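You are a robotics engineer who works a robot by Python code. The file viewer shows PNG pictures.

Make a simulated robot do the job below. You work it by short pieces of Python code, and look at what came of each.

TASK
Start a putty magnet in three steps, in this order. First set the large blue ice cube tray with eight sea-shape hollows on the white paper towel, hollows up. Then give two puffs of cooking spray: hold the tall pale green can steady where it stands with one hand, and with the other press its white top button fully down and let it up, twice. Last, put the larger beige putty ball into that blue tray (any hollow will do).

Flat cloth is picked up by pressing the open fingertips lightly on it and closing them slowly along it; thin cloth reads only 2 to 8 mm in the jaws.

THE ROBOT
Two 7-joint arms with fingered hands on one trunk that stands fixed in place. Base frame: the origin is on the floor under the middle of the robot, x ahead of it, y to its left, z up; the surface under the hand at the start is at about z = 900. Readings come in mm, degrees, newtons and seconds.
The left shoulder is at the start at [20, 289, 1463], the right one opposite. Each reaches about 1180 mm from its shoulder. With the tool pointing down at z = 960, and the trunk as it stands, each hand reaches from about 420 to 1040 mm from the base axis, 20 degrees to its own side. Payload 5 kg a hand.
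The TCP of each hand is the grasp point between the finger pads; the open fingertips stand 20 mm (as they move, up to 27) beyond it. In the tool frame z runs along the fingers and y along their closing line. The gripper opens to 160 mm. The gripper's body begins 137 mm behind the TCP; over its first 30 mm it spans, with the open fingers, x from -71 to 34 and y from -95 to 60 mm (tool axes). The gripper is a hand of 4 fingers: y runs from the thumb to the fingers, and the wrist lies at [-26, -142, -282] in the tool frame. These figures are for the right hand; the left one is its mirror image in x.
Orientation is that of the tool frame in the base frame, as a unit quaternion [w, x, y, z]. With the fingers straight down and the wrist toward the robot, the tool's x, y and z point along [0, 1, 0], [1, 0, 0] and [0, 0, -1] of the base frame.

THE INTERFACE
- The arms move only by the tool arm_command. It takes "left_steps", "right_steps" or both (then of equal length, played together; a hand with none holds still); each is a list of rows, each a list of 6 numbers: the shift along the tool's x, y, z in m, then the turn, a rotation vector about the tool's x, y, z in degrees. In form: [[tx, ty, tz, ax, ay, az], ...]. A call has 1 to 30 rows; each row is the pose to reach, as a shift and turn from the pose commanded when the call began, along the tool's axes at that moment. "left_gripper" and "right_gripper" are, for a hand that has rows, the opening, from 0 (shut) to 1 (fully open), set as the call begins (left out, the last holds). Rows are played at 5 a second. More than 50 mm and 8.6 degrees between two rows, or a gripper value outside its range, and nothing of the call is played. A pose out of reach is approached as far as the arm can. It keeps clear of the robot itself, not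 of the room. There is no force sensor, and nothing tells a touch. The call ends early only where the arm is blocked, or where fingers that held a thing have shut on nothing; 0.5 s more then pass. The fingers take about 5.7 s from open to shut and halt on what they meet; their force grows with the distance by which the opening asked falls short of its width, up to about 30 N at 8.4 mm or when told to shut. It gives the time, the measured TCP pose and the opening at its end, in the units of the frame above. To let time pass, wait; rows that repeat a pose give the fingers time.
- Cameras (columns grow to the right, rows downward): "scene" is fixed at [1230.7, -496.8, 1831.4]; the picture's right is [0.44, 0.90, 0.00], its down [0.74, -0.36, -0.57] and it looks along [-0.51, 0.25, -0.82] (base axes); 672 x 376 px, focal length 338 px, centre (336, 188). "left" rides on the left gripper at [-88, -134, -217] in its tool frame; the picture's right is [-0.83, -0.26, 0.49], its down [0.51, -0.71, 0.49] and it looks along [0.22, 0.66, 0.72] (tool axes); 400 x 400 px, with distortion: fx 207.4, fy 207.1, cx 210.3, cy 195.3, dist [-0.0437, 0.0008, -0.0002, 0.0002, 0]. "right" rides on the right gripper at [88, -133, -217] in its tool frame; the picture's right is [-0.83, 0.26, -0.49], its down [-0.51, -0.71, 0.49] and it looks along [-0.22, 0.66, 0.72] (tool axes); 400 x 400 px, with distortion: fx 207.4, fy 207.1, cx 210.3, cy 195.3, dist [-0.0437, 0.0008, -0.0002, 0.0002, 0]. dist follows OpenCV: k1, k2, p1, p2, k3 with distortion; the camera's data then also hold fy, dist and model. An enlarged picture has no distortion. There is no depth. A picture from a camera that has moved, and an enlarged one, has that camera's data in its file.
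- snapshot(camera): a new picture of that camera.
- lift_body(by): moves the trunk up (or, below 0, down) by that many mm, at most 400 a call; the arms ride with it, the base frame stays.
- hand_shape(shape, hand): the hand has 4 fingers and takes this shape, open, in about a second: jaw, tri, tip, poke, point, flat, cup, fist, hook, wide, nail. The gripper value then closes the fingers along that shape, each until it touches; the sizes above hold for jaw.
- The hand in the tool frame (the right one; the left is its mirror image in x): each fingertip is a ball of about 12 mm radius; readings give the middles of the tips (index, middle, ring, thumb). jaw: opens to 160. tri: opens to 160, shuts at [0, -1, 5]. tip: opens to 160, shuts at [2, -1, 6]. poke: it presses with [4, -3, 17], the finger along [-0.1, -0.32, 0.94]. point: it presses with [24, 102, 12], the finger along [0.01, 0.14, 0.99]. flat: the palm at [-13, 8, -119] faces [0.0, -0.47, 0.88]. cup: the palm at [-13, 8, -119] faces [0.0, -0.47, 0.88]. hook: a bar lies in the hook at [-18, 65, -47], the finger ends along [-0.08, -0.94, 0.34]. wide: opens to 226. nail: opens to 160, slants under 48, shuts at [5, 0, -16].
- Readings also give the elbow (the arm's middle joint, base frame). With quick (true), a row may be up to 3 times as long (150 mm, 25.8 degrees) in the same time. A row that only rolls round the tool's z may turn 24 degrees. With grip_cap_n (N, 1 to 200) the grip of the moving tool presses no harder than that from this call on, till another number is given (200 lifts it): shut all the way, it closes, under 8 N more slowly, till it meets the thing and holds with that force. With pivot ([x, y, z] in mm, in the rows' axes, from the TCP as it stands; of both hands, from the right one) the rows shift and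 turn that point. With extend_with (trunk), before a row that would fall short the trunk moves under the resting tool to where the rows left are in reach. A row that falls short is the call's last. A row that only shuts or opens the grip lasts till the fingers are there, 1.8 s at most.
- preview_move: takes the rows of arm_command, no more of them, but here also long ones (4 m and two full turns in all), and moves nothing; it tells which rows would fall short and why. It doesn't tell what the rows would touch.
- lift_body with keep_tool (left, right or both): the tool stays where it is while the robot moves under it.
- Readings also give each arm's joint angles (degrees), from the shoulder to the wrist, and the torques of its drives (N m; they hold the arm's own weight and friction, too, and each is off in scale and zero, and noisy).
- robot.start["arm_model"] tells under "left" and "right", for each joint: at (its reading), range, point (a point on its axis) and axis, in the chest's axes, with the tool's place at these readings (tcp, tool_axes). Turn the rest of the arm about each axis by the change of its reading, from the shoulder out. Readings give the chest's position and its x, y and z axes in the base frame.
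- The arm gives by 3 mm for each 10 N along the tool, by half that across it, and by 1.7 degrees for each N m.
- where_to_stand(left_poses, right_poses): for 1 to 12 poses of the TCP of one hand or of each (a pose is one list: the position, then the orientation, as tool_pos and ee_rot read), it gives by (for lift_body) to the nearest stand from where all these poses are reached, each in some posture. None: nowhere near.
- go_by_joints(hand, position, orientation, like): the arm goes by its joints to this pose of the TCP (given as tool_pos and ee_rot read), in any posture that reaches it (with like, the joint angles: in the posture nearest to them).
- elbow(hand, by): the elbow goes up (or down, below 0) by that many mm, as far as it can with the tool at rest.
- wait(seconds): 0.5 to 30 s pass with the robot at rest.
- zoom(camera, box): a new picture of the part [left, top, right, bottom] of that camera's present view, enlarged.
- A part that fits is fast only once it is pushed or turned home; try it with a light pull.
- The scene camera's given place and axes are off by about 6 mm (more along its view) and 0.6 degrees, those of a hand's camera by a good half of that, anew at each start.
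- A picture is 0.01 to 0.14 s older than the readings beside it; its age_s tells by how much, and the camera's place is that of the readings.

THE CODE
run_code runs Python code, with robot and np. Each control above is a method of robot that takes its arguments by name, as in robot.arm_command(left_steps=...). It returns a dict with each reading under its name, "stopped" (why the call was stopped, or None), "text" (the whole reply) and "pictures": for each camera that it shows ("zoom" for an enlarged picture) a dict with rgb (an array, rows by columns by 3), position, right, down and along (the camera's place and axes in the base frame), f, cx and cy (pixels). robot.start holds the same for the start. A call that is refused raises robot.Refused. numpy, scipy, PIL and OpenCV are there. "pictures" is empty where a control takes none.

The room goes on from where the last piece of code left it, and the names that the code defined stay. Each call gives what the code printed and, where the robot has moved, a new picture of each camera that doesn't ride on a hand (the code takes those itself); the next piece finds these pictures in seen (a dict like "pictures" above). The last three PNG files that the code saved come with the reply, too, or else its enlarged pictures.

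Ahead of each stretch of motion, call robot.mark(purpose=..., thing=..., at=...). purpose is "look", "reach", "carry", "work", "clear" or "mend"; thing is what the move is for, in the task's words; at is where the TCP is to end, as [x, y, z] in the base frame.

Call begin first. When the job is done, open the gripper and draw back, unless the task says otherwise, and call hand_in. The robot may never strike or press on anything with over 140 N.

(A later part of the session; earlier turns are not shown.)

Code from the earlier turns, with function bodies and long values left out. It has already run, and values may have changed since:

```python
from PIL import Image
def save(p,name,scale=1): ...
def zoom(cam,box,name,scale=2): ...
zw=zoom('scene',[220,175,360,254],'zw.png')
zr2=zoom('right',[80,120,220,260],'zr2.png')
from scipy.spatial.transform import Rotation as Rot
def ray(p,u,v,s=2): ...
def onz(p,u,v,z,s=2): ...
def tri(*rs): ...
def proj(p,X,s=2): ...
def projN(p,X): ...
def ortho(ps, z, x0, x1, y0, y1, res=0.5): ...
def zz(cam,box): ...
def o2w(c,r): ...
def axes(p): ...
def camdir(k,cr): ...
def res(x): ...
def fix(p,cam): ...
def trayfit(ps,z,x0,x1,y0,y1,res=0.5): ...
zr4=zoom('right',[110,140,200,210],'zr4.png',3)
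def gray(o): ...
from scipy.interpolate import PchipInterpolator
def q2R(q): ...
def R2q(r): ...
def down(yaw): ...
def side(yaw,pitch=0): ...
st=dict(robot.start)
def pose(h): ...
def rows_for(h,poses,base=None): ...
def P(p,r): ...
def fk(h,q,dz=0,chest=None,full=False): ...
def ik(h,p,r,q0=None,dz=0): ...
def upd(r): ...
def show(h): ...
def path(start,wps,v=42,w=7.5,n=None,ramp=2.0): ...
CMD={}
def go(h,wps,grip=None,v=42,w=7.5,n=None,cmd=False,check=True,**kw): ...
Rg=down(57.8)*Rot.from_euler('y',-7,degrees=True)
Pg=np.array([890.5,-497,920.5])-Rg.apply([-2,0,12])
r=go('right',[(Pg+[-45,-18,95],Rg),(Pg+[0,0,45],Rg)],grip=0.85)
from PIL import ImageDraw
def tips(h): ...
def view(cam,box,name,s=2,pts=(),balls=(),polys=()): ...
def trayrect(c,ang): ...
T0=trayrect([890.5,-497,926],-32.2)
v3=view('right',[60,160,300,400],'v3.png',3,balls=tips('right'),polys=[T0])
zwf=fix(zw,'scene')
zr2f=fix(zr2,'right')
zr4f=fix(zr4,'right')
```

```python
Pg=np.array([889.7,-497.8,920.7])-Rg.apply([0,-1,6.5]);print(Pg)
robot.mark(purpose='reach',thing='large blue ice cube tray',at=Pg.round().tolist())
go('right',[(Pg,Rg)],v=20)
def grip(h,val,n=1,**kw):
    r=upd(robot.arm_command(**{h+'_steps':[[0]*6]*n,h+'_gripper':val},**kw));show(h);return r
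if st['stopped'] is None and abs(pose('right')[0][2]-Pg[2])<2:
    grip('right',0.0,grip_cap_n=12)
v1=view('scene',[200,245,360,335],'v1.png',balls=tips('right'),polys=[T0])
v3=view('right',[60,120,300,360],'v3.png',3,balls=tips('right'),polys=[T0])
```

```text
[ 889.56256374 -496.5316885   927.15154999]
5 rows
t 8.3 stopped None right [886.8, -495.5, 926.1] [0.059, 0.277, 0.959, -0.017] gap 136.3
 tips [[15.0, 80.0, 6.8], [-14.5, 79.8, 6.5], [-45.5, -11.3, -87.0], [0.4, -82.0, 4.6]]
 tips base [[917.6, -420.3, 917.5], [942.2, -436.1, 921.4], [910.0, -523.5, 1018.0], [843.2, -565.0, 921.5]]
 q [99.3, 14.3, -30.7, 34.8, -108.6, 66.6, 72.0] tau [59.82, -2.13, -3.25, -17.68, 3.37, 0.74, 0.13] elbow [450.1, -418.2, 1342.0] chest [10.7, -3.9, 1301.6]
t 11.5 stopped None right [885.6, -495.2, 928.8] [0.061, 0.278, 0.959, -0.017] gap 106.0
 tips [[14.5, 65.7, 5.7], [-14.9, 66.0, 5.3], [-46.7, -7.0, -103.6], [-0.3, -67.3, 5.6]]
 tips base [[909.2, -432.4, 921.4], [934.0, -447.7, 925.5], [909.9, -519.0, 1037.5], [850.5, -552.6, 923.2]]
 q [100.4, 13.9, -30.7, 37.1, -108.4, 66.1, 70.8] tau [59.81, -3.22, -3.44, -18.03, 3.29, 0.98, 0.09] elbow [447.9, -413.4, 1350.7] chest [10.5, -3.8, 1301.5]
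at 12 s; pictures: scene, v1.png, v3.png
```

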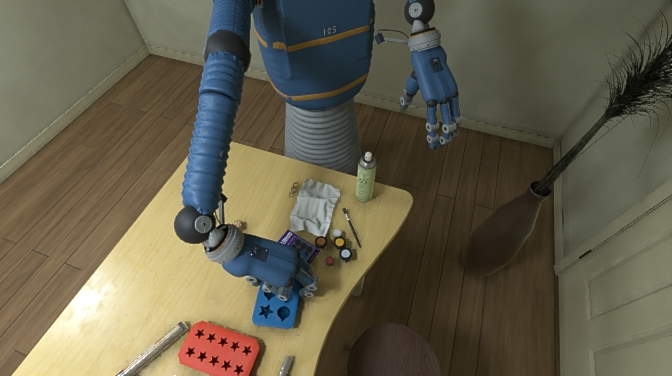

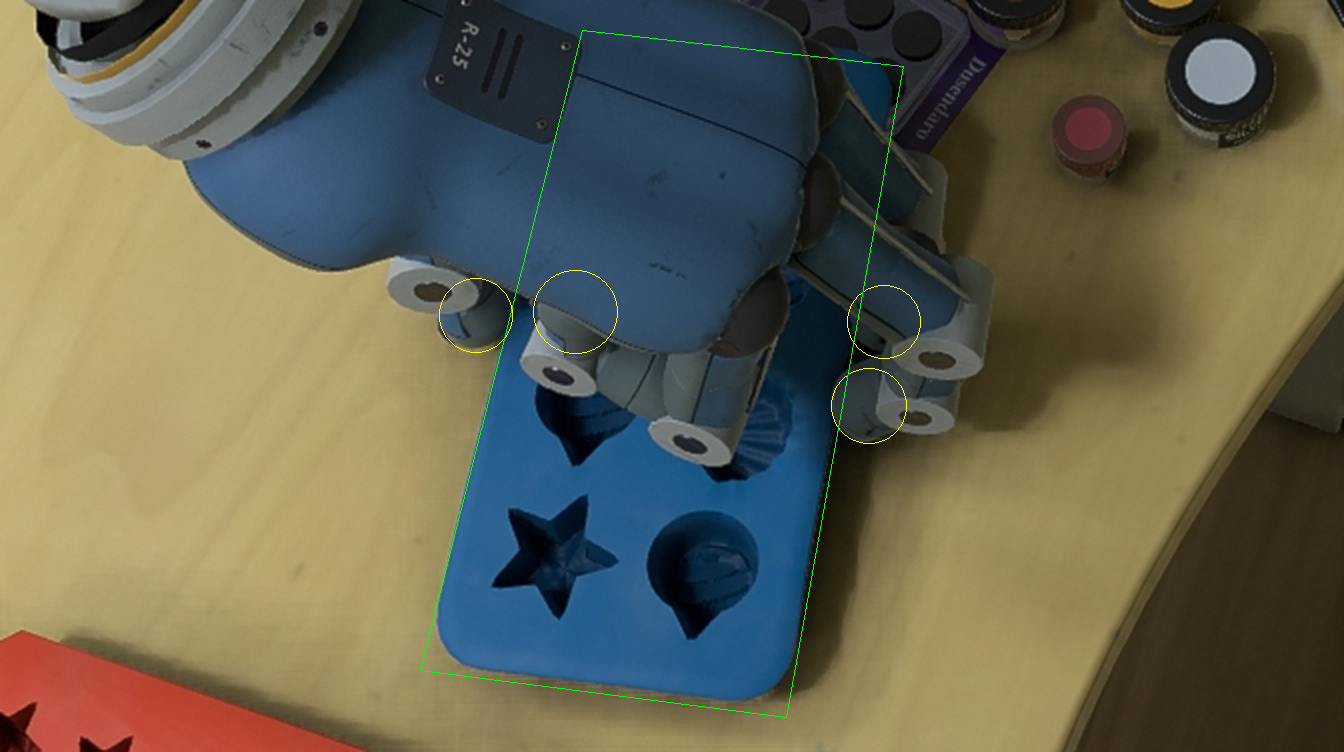

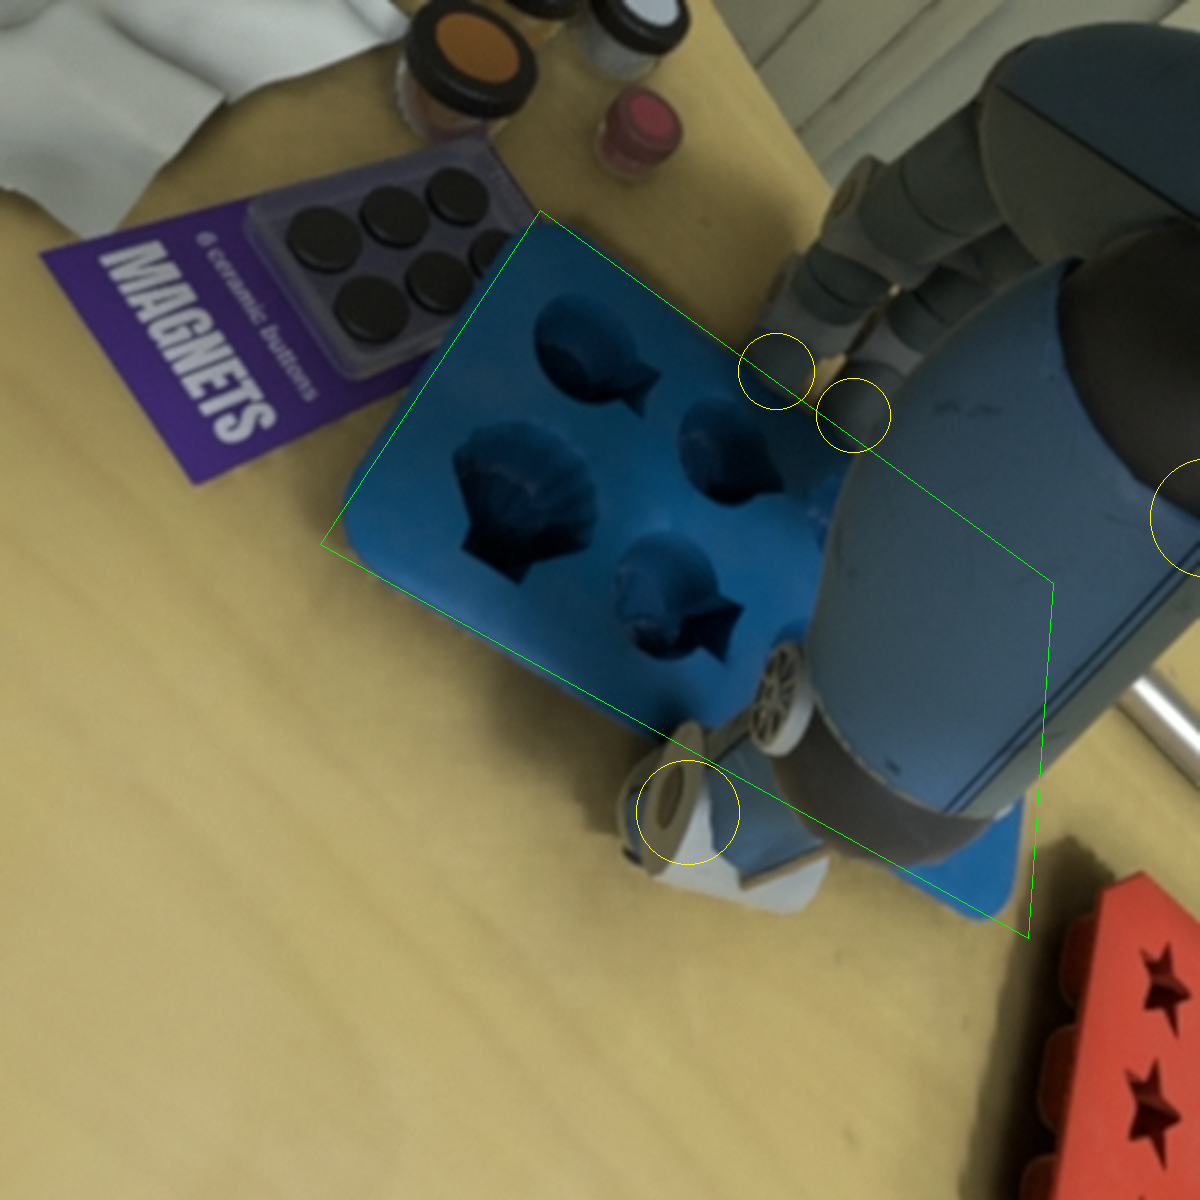

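```python
G0=pose('right');vg=v3
Rp=Rot.from_euler('z',-7.8,degrees=True)*G0[1]
robot.mark(purpose='carry',thing='large blue ice cube tray',at=[683,-299,948])
go('right',[(G0[0]+[-1,0,25],G0[1]),(G0[0]+[-18,14,62],G0[1])],v=20)
v1=view('scene',[200,245,360,335],'v1.png',balls=tips('right'))
v3=view('right',[60,120,300,360],'v3.png',3,balls=tips('right'),polys=[T0-G0[0]+pose('right')[0]])
```

```text
6 rows
t 13.3 stopped None right [867.0, -481.3, 989.2] [0.061, 0.278, 0.958, -0.018] gap 106.0
 tips [[14.5, 65.7, 5.7], [-14.9, 66.0, 5.3], [-46.7, -7.0, -103.6], [-0.3, -67.3, 5.6]]
 tips base [[890.6, -418.5, 981.7], [915.4, -433.8, 985.8], [891.3, -504.9, 1097.9], [831.8, -538.7, 983.7]]
 q [110.0, 11.0, -30.8, 48.8, -110.5, 65.8, 68.5] tau [59.4, -4.83, -4.93, -18.02, 3.27, 1.05, 0.09] elbow [436.6, -390.4, 1424.4] chest [10.7, -3.8, 1301.7]
at 13 s; pictures: scene, v1.png, v3.png
```

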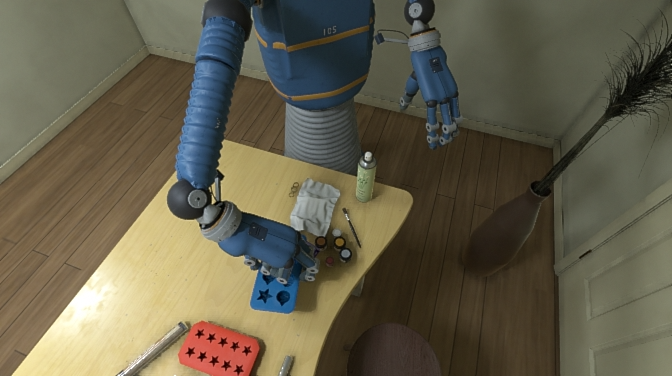

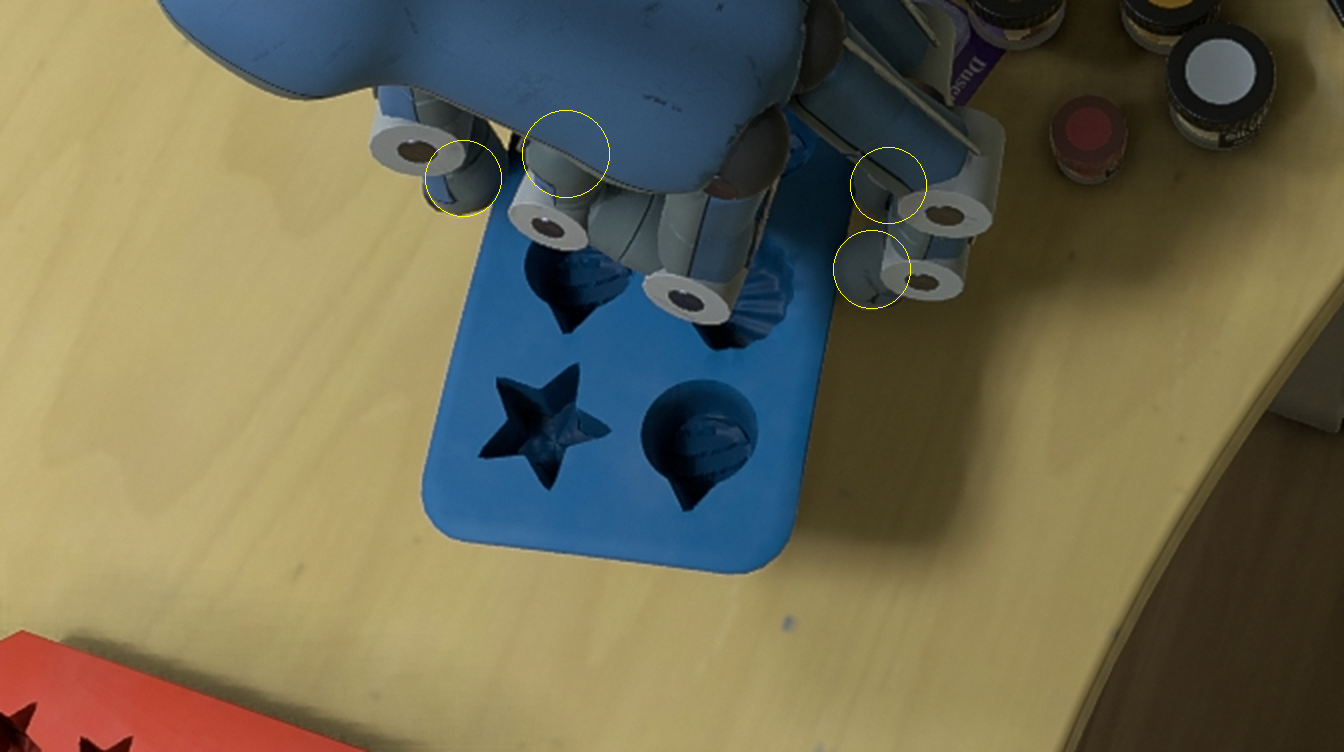

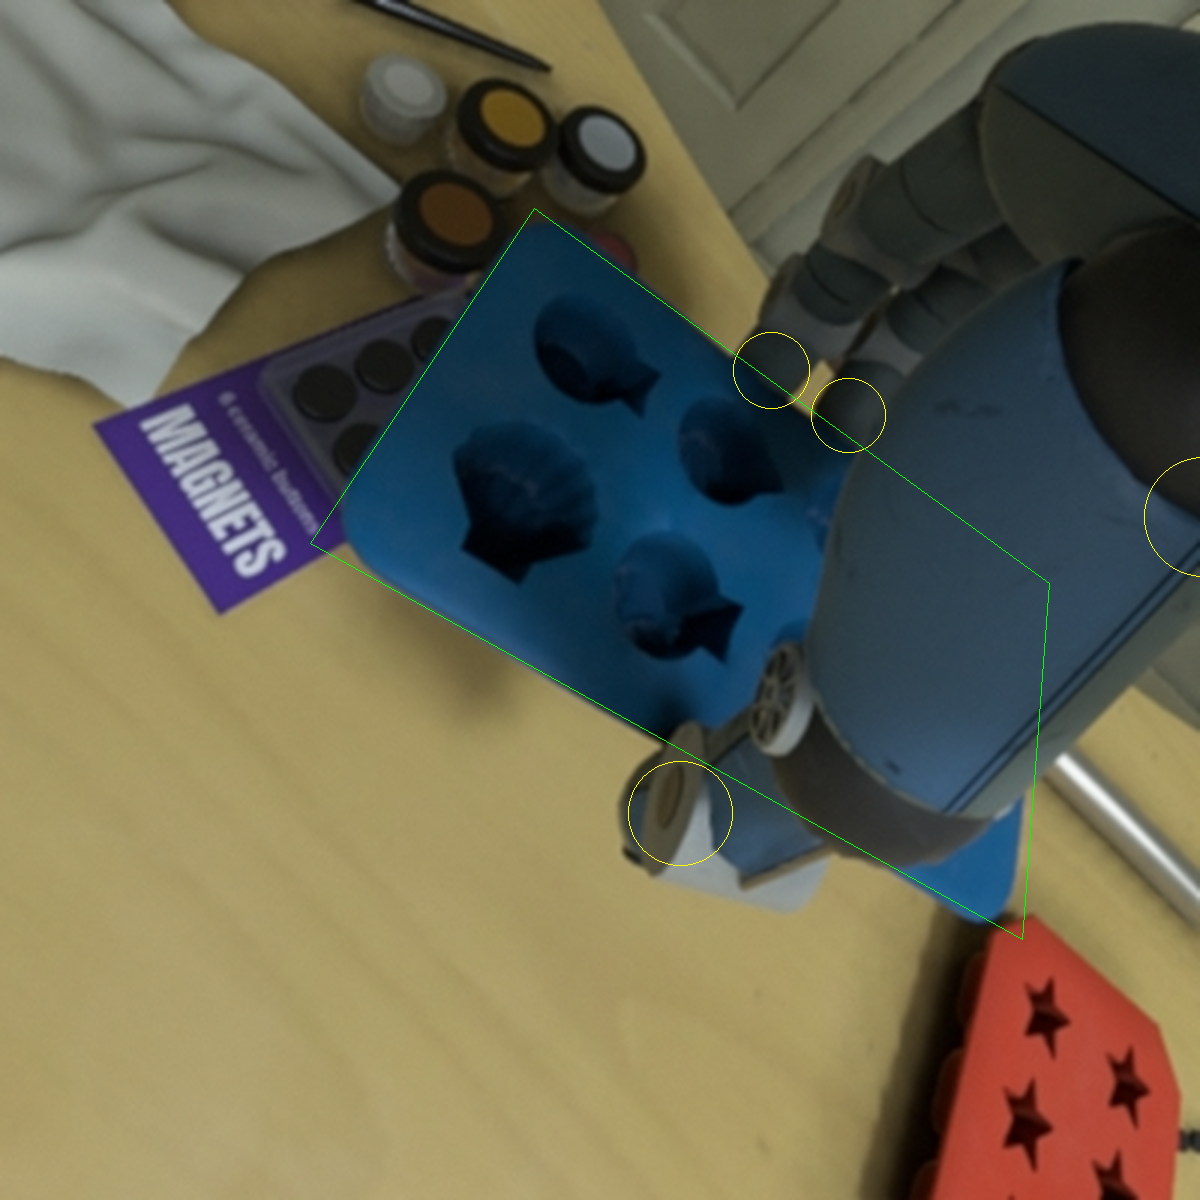

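```python
Pp=np.array([683.5,-300,950.])
robot.mark(purpose='carry',thing='large blue ice cube tray',at=Pp.tolist())
go('right',[([780,-398,998],Rot.from_euler('z',-4,degrees=True)*G0[1]),(Pp+[8,-8,36],Rp),(Pp+[0,0,8],Rp)],v=36)
v1=view('scene',[240,165,400,255],'v1.png',balls=tips('right'))
v3=view('right',[60,120,300,360],'v3.png',3)
v4=view('left',None,'v4.png',2)
```

```text
10 rows
t 16.6 stopped None right [684.6, -299.8, 959.5] [0.058, 0.344, 0.937, -0.022] gap 106.1
 tips [[14.5, 65.7, 5.7], [-14.9, 66.0, 5.3], [-46.7, -7.0, -103.6], [-0.3, -67.3, 5.6]]
 tips base [[716.7, -240.9, 952.0], [739.1, -259.5, 956.0], [705.7, -326.7, 1068.1], [641.8, -351.8, 954.1]]
 q [132.8, -3.9, -18.0, 106.6, -85.6, 41.7, 38.3] tau [46.75, -0.31, -5.33, -13.32, 1.78, 2.64, 0.02] elbow [366.9, -269.6, 1581.0] chest [9.7, -3.2, 1301.5]
at 17 s; pictures: scene, v1.png, v3.png, v4.png
```

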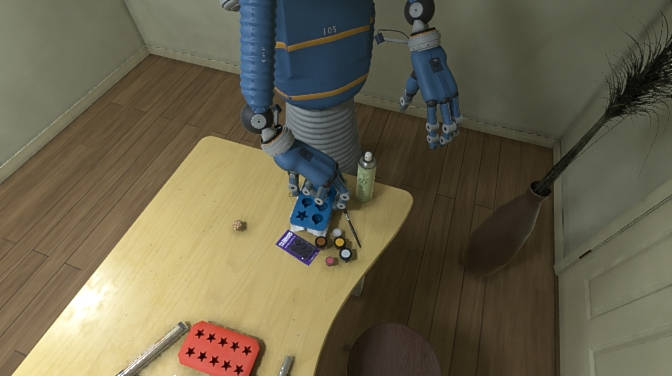

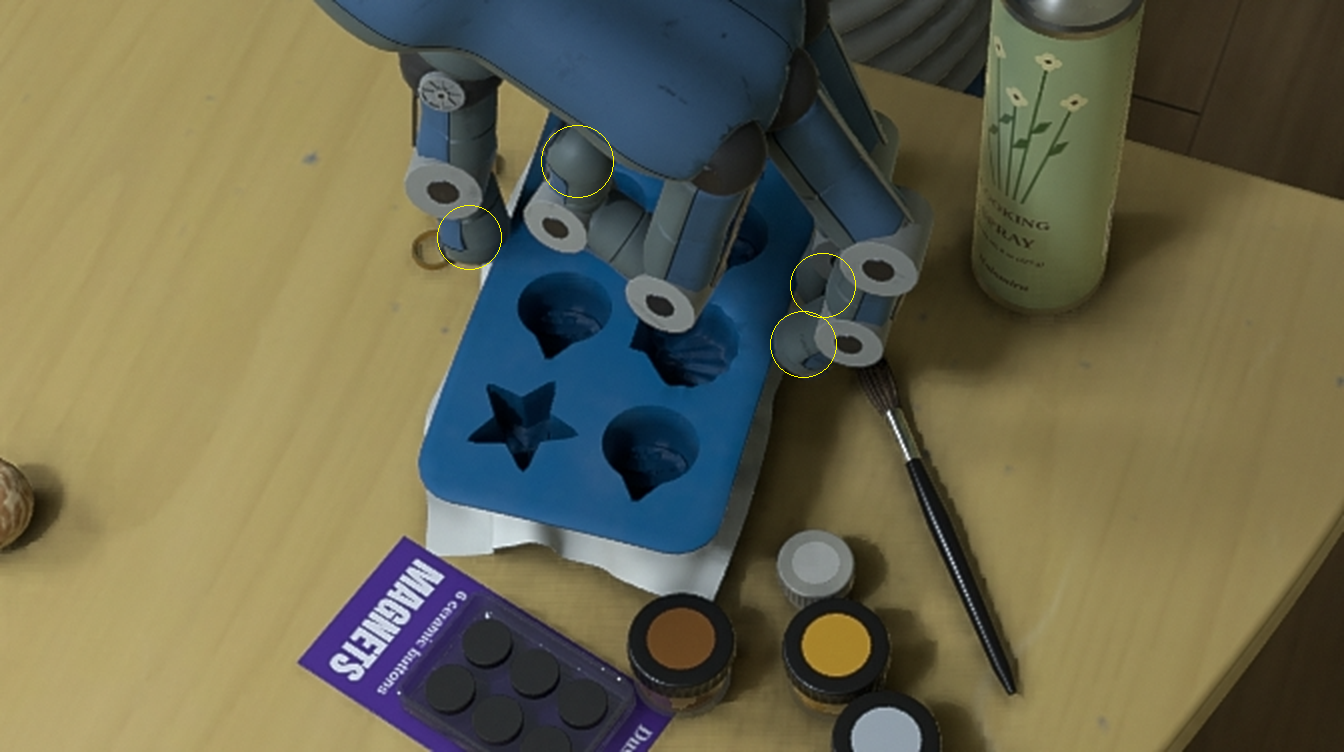

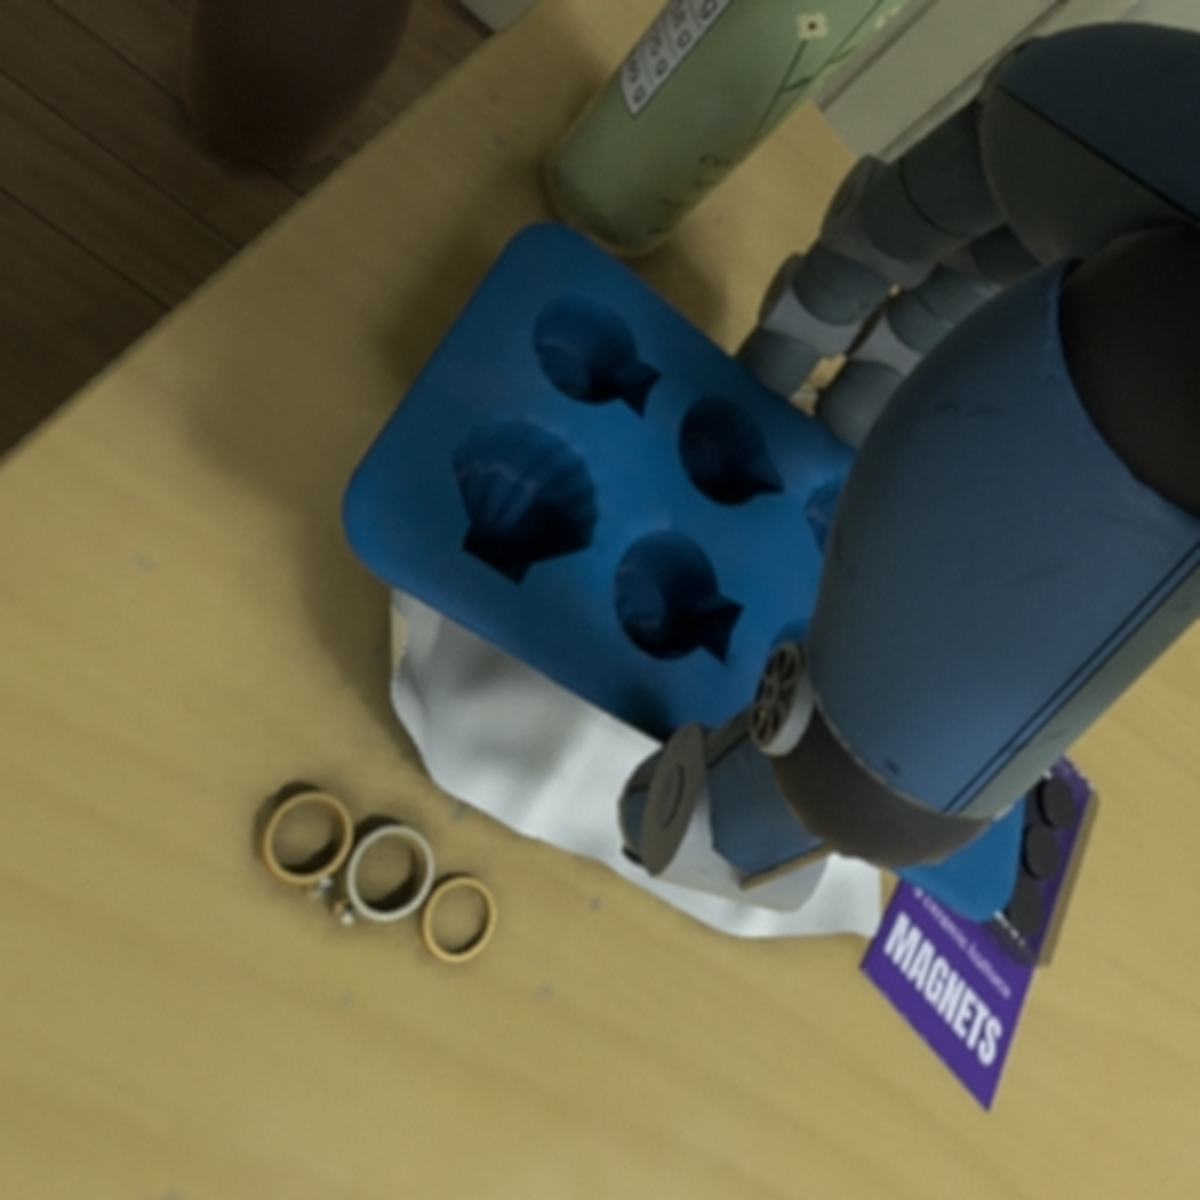

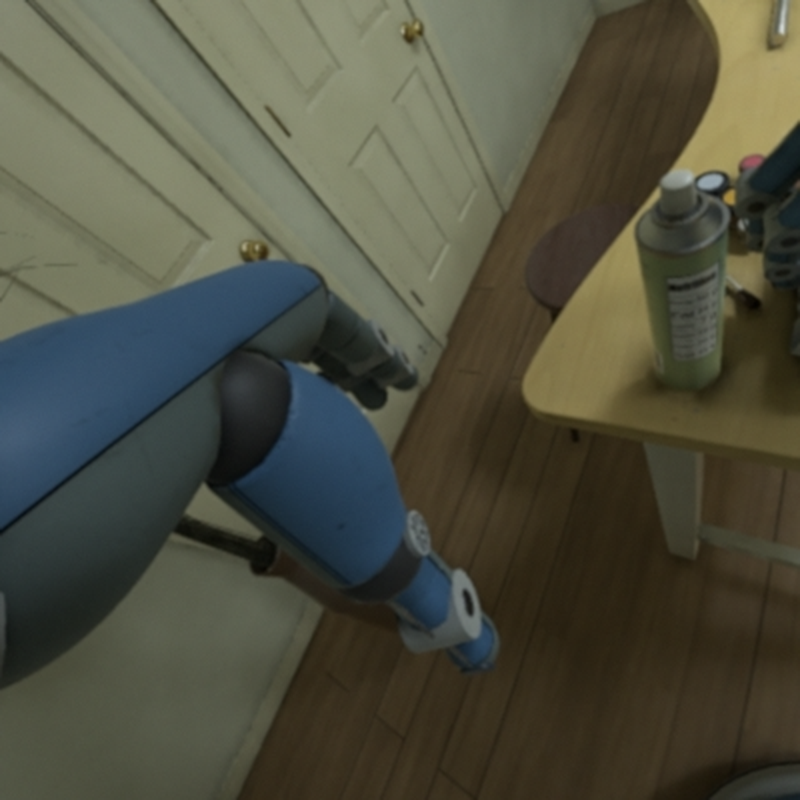

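```python
go('right',[([685,-301,947.5],Rp)],v=8)
v1=view('scene',[240,165,400,255],'v1.png')
v3=view('right',[60,120,300,360],'v3.png',3)
```

```text
4 rows
t 17.8 stopped None right [684.8, -301.5, 946.2] [0.058, 0.344, 0.937, -0.022] gap 106.1
 tips [[14.5, 65.7, 5.7], [-14.9, 66.0, 5.3], [-46.7, -7.0, -103.6], [-0.3, -67.3, 5.6]]
 tips base [[716.9, -242.6, 938.7], [739.3, -261.2, 942.7], [705.9, -328.4, 1054.8], [642.0, -353.5, 940.8]]
 q [131.6, -3.4, -17.8, 106.3, -84.3, 41.5, 36.7] tau [46.41, -0.35, -4.93, -12.49, 1.85, 2.75, 0.0] elbow [378.2, -272.0, 1575.3] chest [9.8, -3.3, 1301.5]
at 18 s; pictures: scene, v1.png, v3.png
```

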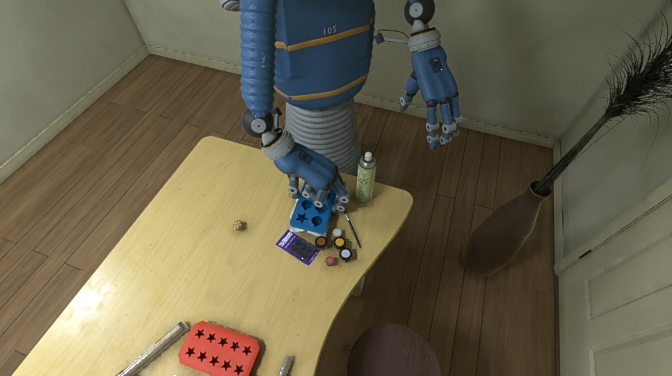

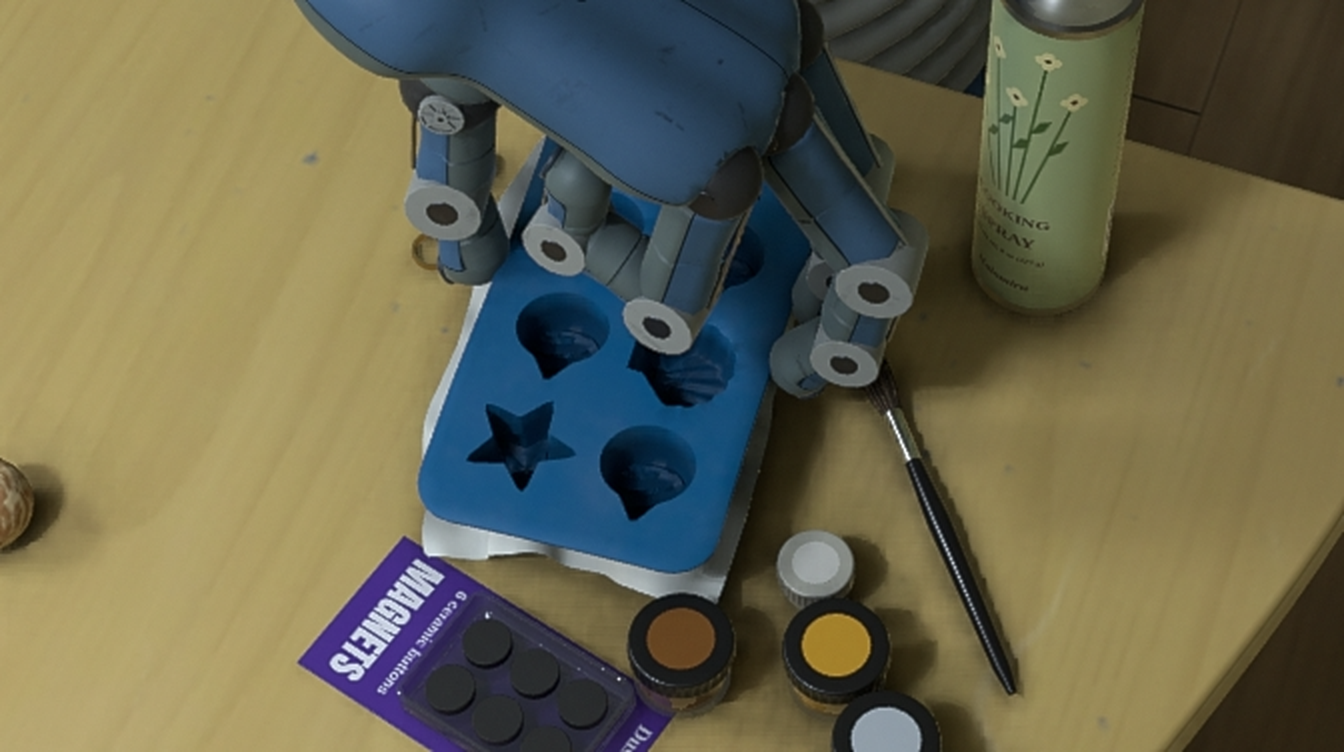

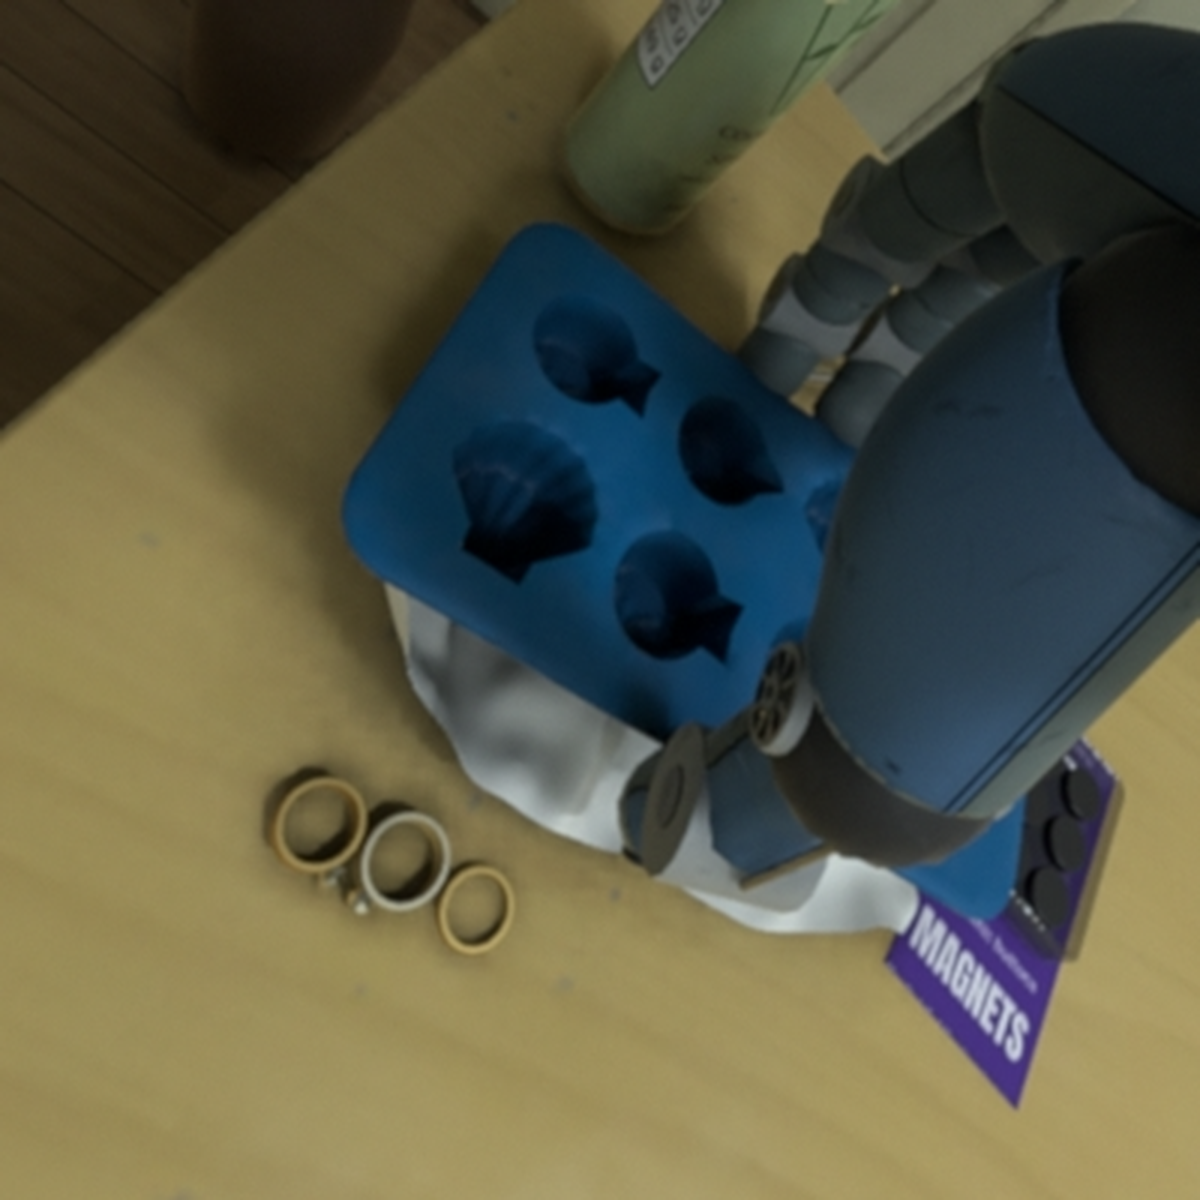

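```python
jar=onz(v1,681,639,930.6);print(jar,np.linalg.norm(onz(v1,681,594,930.6)-jar))
dd=[np.linalg.norm((onz(v1,u,v,944)-jar)[:2]) for u,v in[(660,571),(680,572),(695,567),(707,558)]];print(dd)
if min(dd)>22:
    go('right',[([684.5,-301.5,933],Rp)],v=8)
v1=view('scene',[240,165,400,255],'v1.png')
v3=view('right',[60,120,300,360],'v3.png',3)
```

```text
[ 816.10052276 -343.60190334  930.6       ] 17.519874079891856
[np.float64(20.981610444369213), np.float64(19.25645936629513), np.float64(21.760690902441226), np.float64(26.33131697640126)]
at 18 s; pictures: v1.png, v3.png
```

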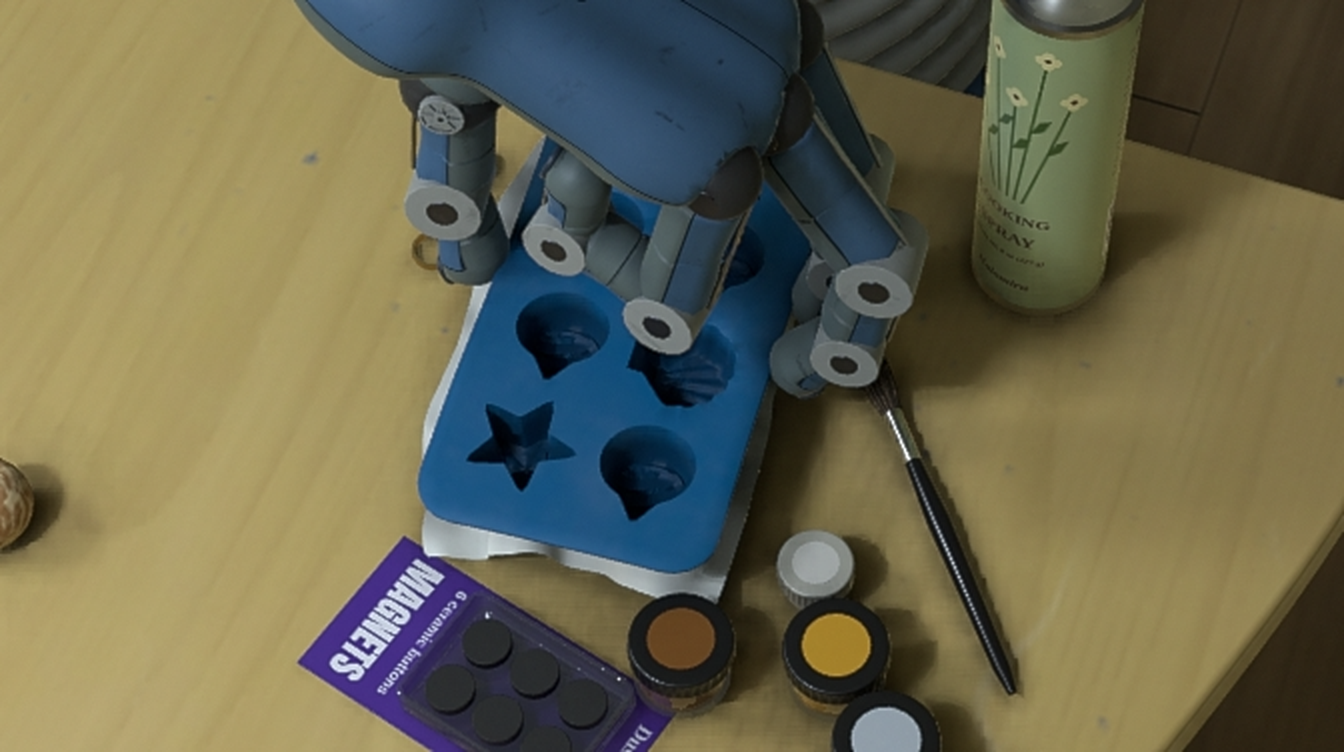

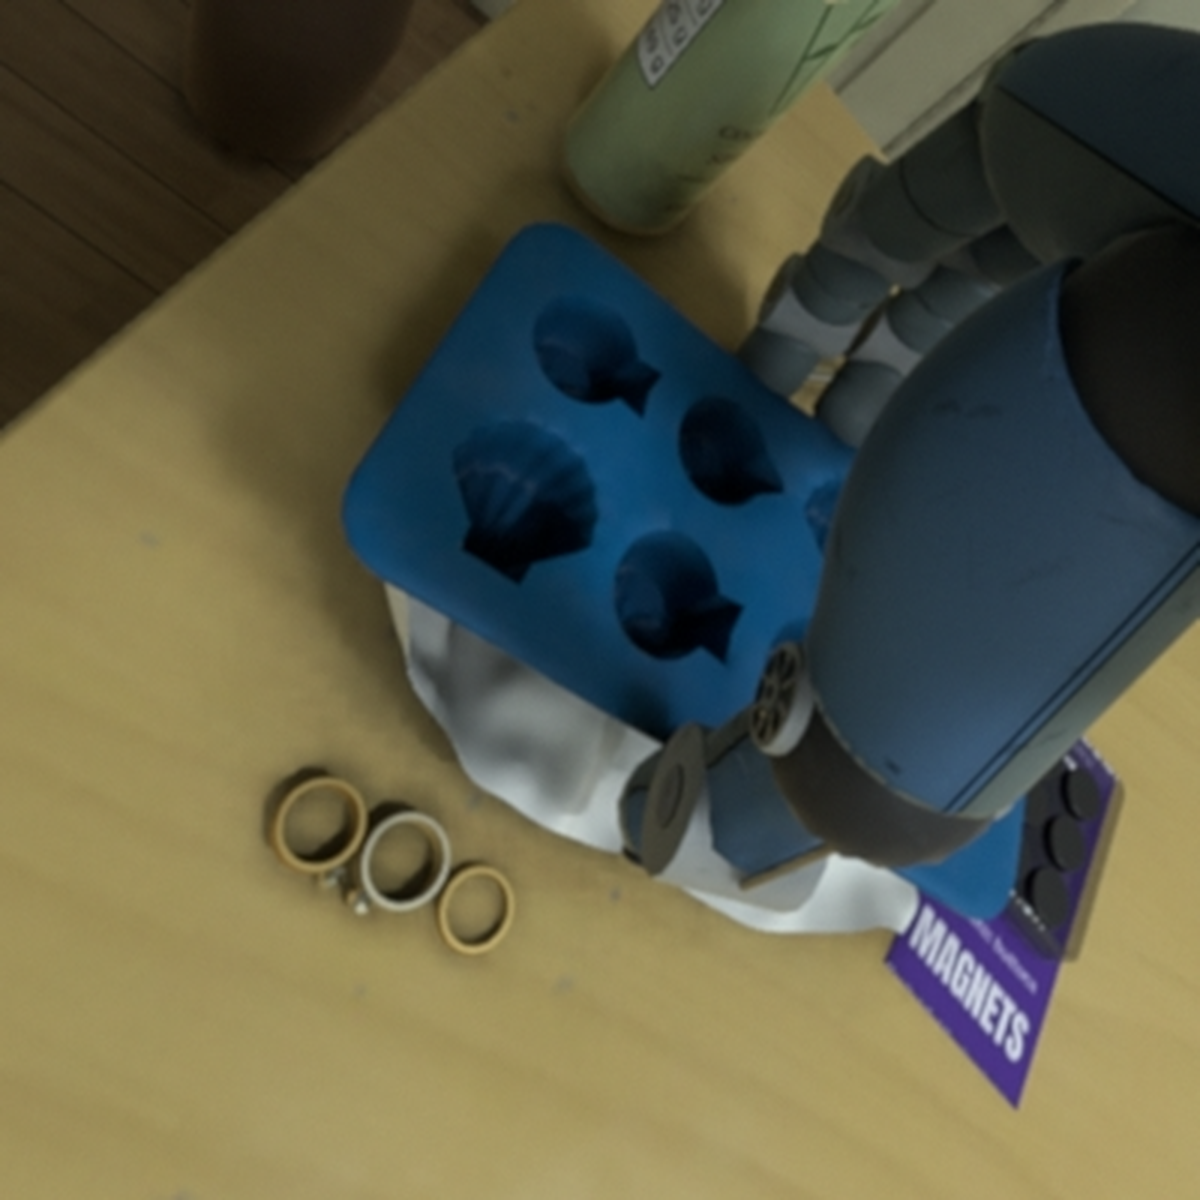

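```python
robot.mark(purpose='carry',thing='large blue ice cube tray',at=[681.5,-301.5,933.5])
go('right',[([682,-301.5,940],Rp),([681.5,-301.5,933.5],Rp)],v=8)
v1=view('scene',[240,165,400,255],'v1.png')
v3=view('right',[60,120,300,360],'v3.png',3)
```

```text
4 rows
t 18.9 stopped None right [680.1, -301.5, 934.7] [0.062, 0.34, 0.938, -0.021] gap 106.1
 tips [[14.5, 65.7, 5.7], [-14.9, 66.0, 5.3], [-46.7, -7.0, -103.6], [-0.3, -67.3, 5.6]]
 tips base [[711.7, -242.3, 927.3], [734.3, -260.7, 931.6], [700.6, -328.1, 1043.5], [637.8, -353.8, 929.0]]
 q [130.6, -2.9, -17.5, 106.8, -82.4, 41.4, 33.5] tau [45.88, -1.25, -4.53, -12.38, 1.71, 2.68, 0.07] elbow [380.7, -276.5, 1568.7] chest [9.8, -3.3, 1301.5]
at 19 s; pictures: scene, v1.png, v3.png
```

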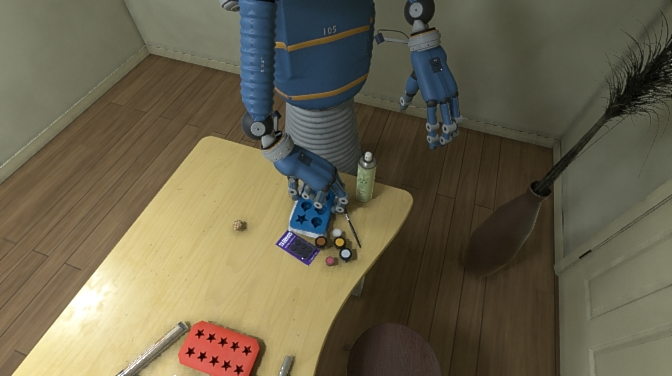

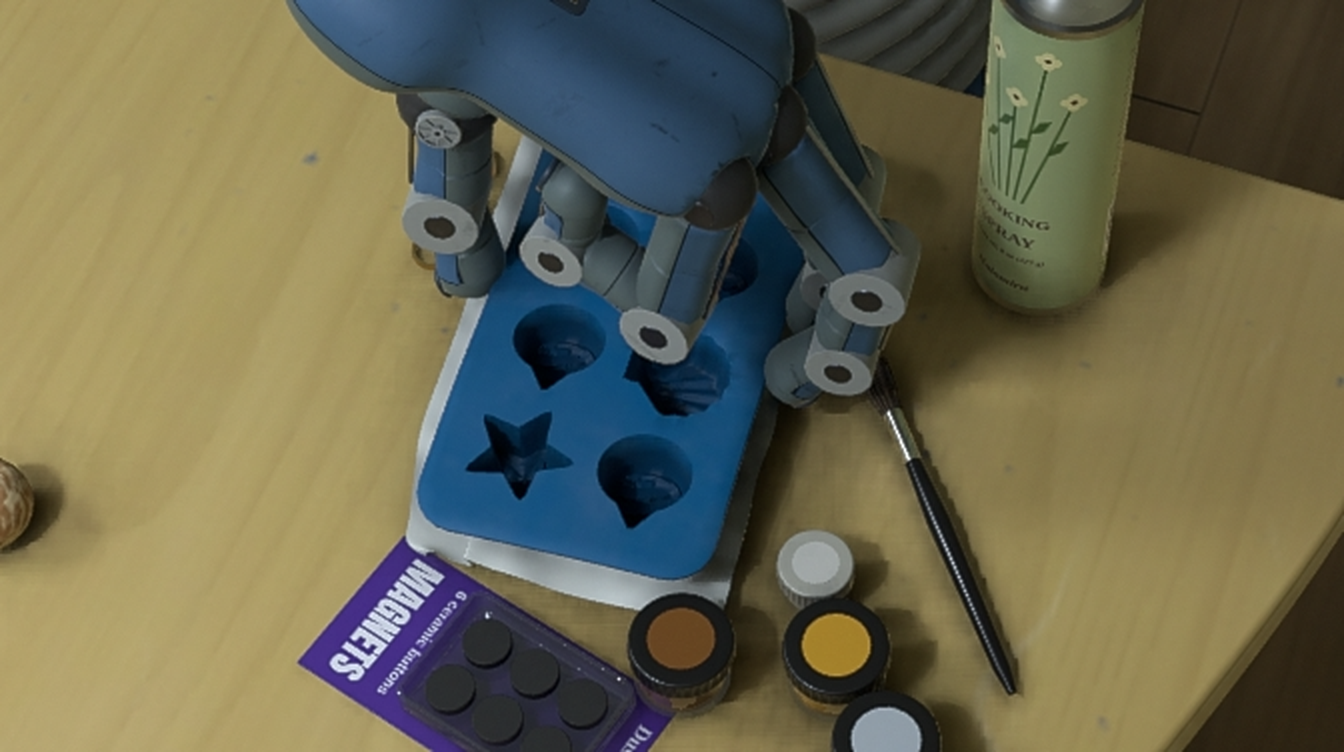

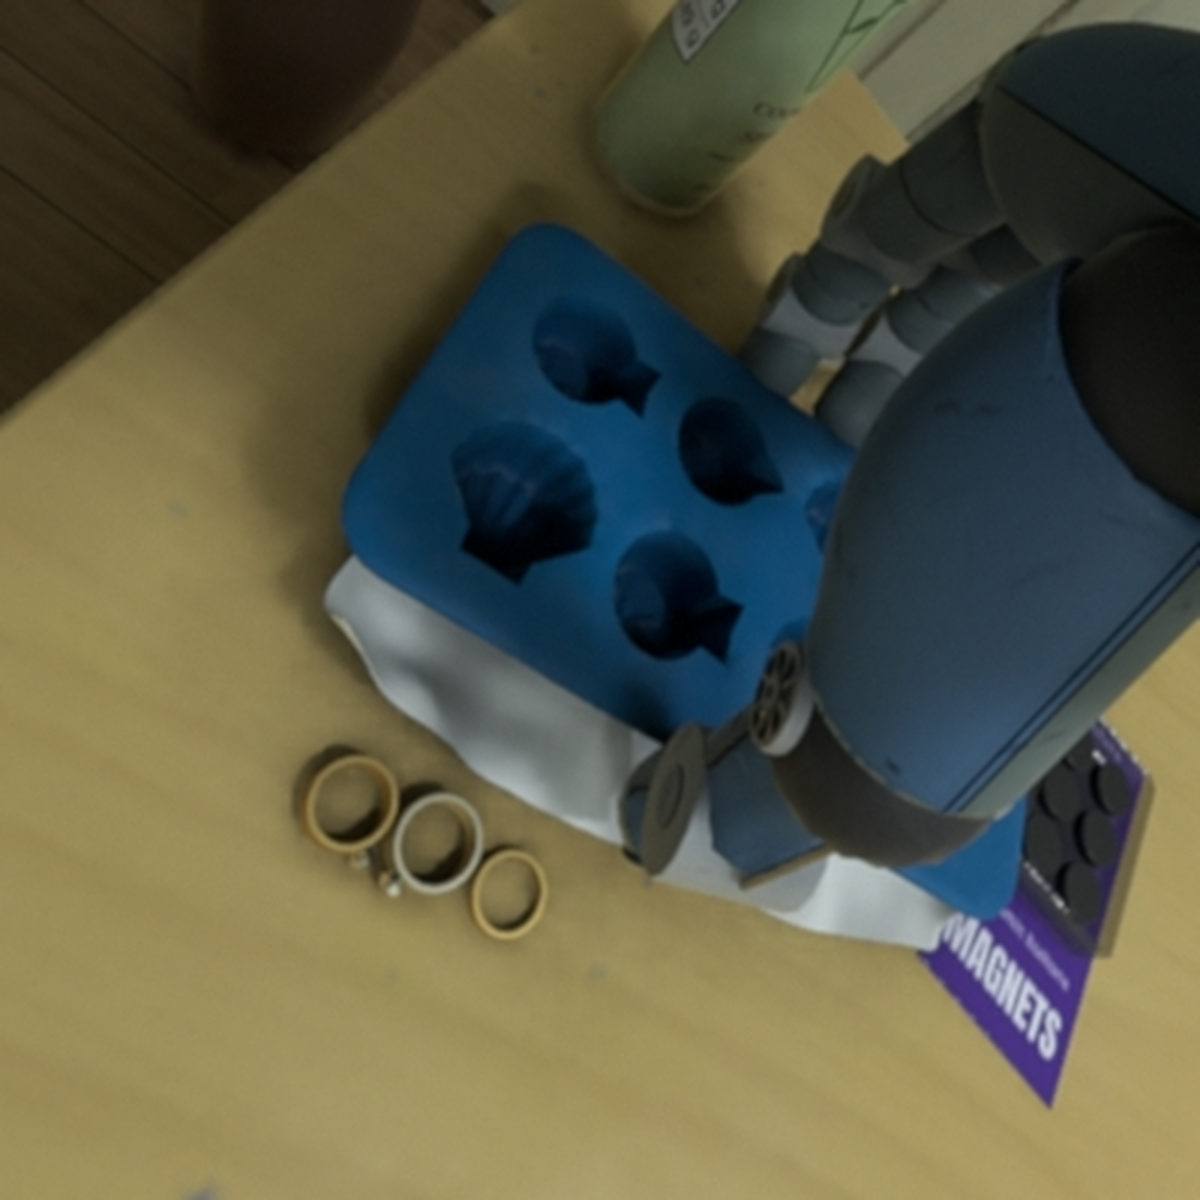

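```python
def circ(c,r,z): a=np.linspace(0,2*np.pi,48,endpoint=False);return np.c_[c[0]+r*np.cos(a),c[1]+r*np.sin(a),np.full(48,z)]
CAN=np.array([712.3,-145.4])
pl=[circ(CAN,26,902.5),circ(CAN,26,1079),circ(CAN,9.5,1110)]
c1=view('scene',[310,145,422,208],'v1.png',polys=pl)
c2=view('left',[280,75,400,195],'v2.png',3,polys=pl)
c3=view('right',[150,20,320,190],'v3.png',3,polys=pl)
show('left')
Rl=side(-62);Pl=np.array([*CAN,1012.])-Rl.apply([0,-1,3])
lp=path(pose('left'),[(Pl-Rl.apply([0,0,130])+[0,0,12],Rot.from_rotvec((Rl*pose('left')[1].inv()).as_rotvec()*0.9)*pose('left')[1]),(Pl-Rl.apply([0,0,70]),Rl)])
print(len(lp),robot.preview_move(left_steps=rows_for('left',lp+[(Pl,Rl)]))['text'])
q=None
for p,r in lp[::3]+[(Pl,Rl)]:
    q,e=ik('left',p,r,q);f=fk('left',q,full=True)[2];print(p.round(),q.round(),round(e,1),f[3].round(),f[5].round())
```

```text
t 18.9 stopped None left [643.0, 77.2, 1077.4] [-0.002, 0.708, 0.706, 0.001] gap 159.8
 tips [[-11.4, 90.8, 5.8], [18.8, 91.4, 5.8], [47.7, 92.9, 0.0], [0.1, -93.5, 3.2]]
 tips base [[733.8, 65.6, 1071.4], [734.4, 95.8, 1071.5], [736.0, 124.6, 1077.5], [549.5, 77.6, 1074.3]]
 q [157.1, -22.6, 10.9, 116.8, 68.8, -1.5, -44.0] tau [33.97, 15.04, -8.44, -19.21, -0.1, 2.74, -0.37] elbow [211.1, 111.9, 1668.1] chest [9.8, -3.3, 1301.5]
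15 every row is in reach
left fingertips at the last pose, as now bent (base frame): [[794.0, -104.0, 1025.0], [795.0, -105.0, 995.0], [793.0, -99.0, 966.0], [630.0, -189.0, 1014.0]]
[ 643.   77. 1077.] [155. -19.  12. 116.  68.   1. -44.] 0.0 [ 227.  136. 1669.] [ 499.  110. 1357.]
[ 643.   71. 1070.] [143.  15.  27. 124.  38.  28. -27.] 0.0 [ 309.  389. 1631.] [ 471.  179. 1314.]
[ 644.   50. 1058.] [125.  34.  38. 129.  12.  43. -11.] 0.0 [ 350.  523. 1498.] [ 440.  218. 1233.]
[ 647.   13. 1040.] [103.  39.  47. 128. -14.  57.   8.] 0.0 [ 381.  550. 1362.] [ 414.  210. 1128.]
[ 659.  -45. 1019.] [ 84.  30.  54. 118. -33.  72.  27.] 0.0 [ 415.  493. 1238.] [ 404.  144. 1015.]
[ 712. -142. 1012.] [ 79.  17.  60. 103. -31.  72.  31.] 0.0 [ 444.  395. 1199.] [454.  40. 986.]
at 19 s; pictures: scene, v1.png, v2.png, v3.png
```

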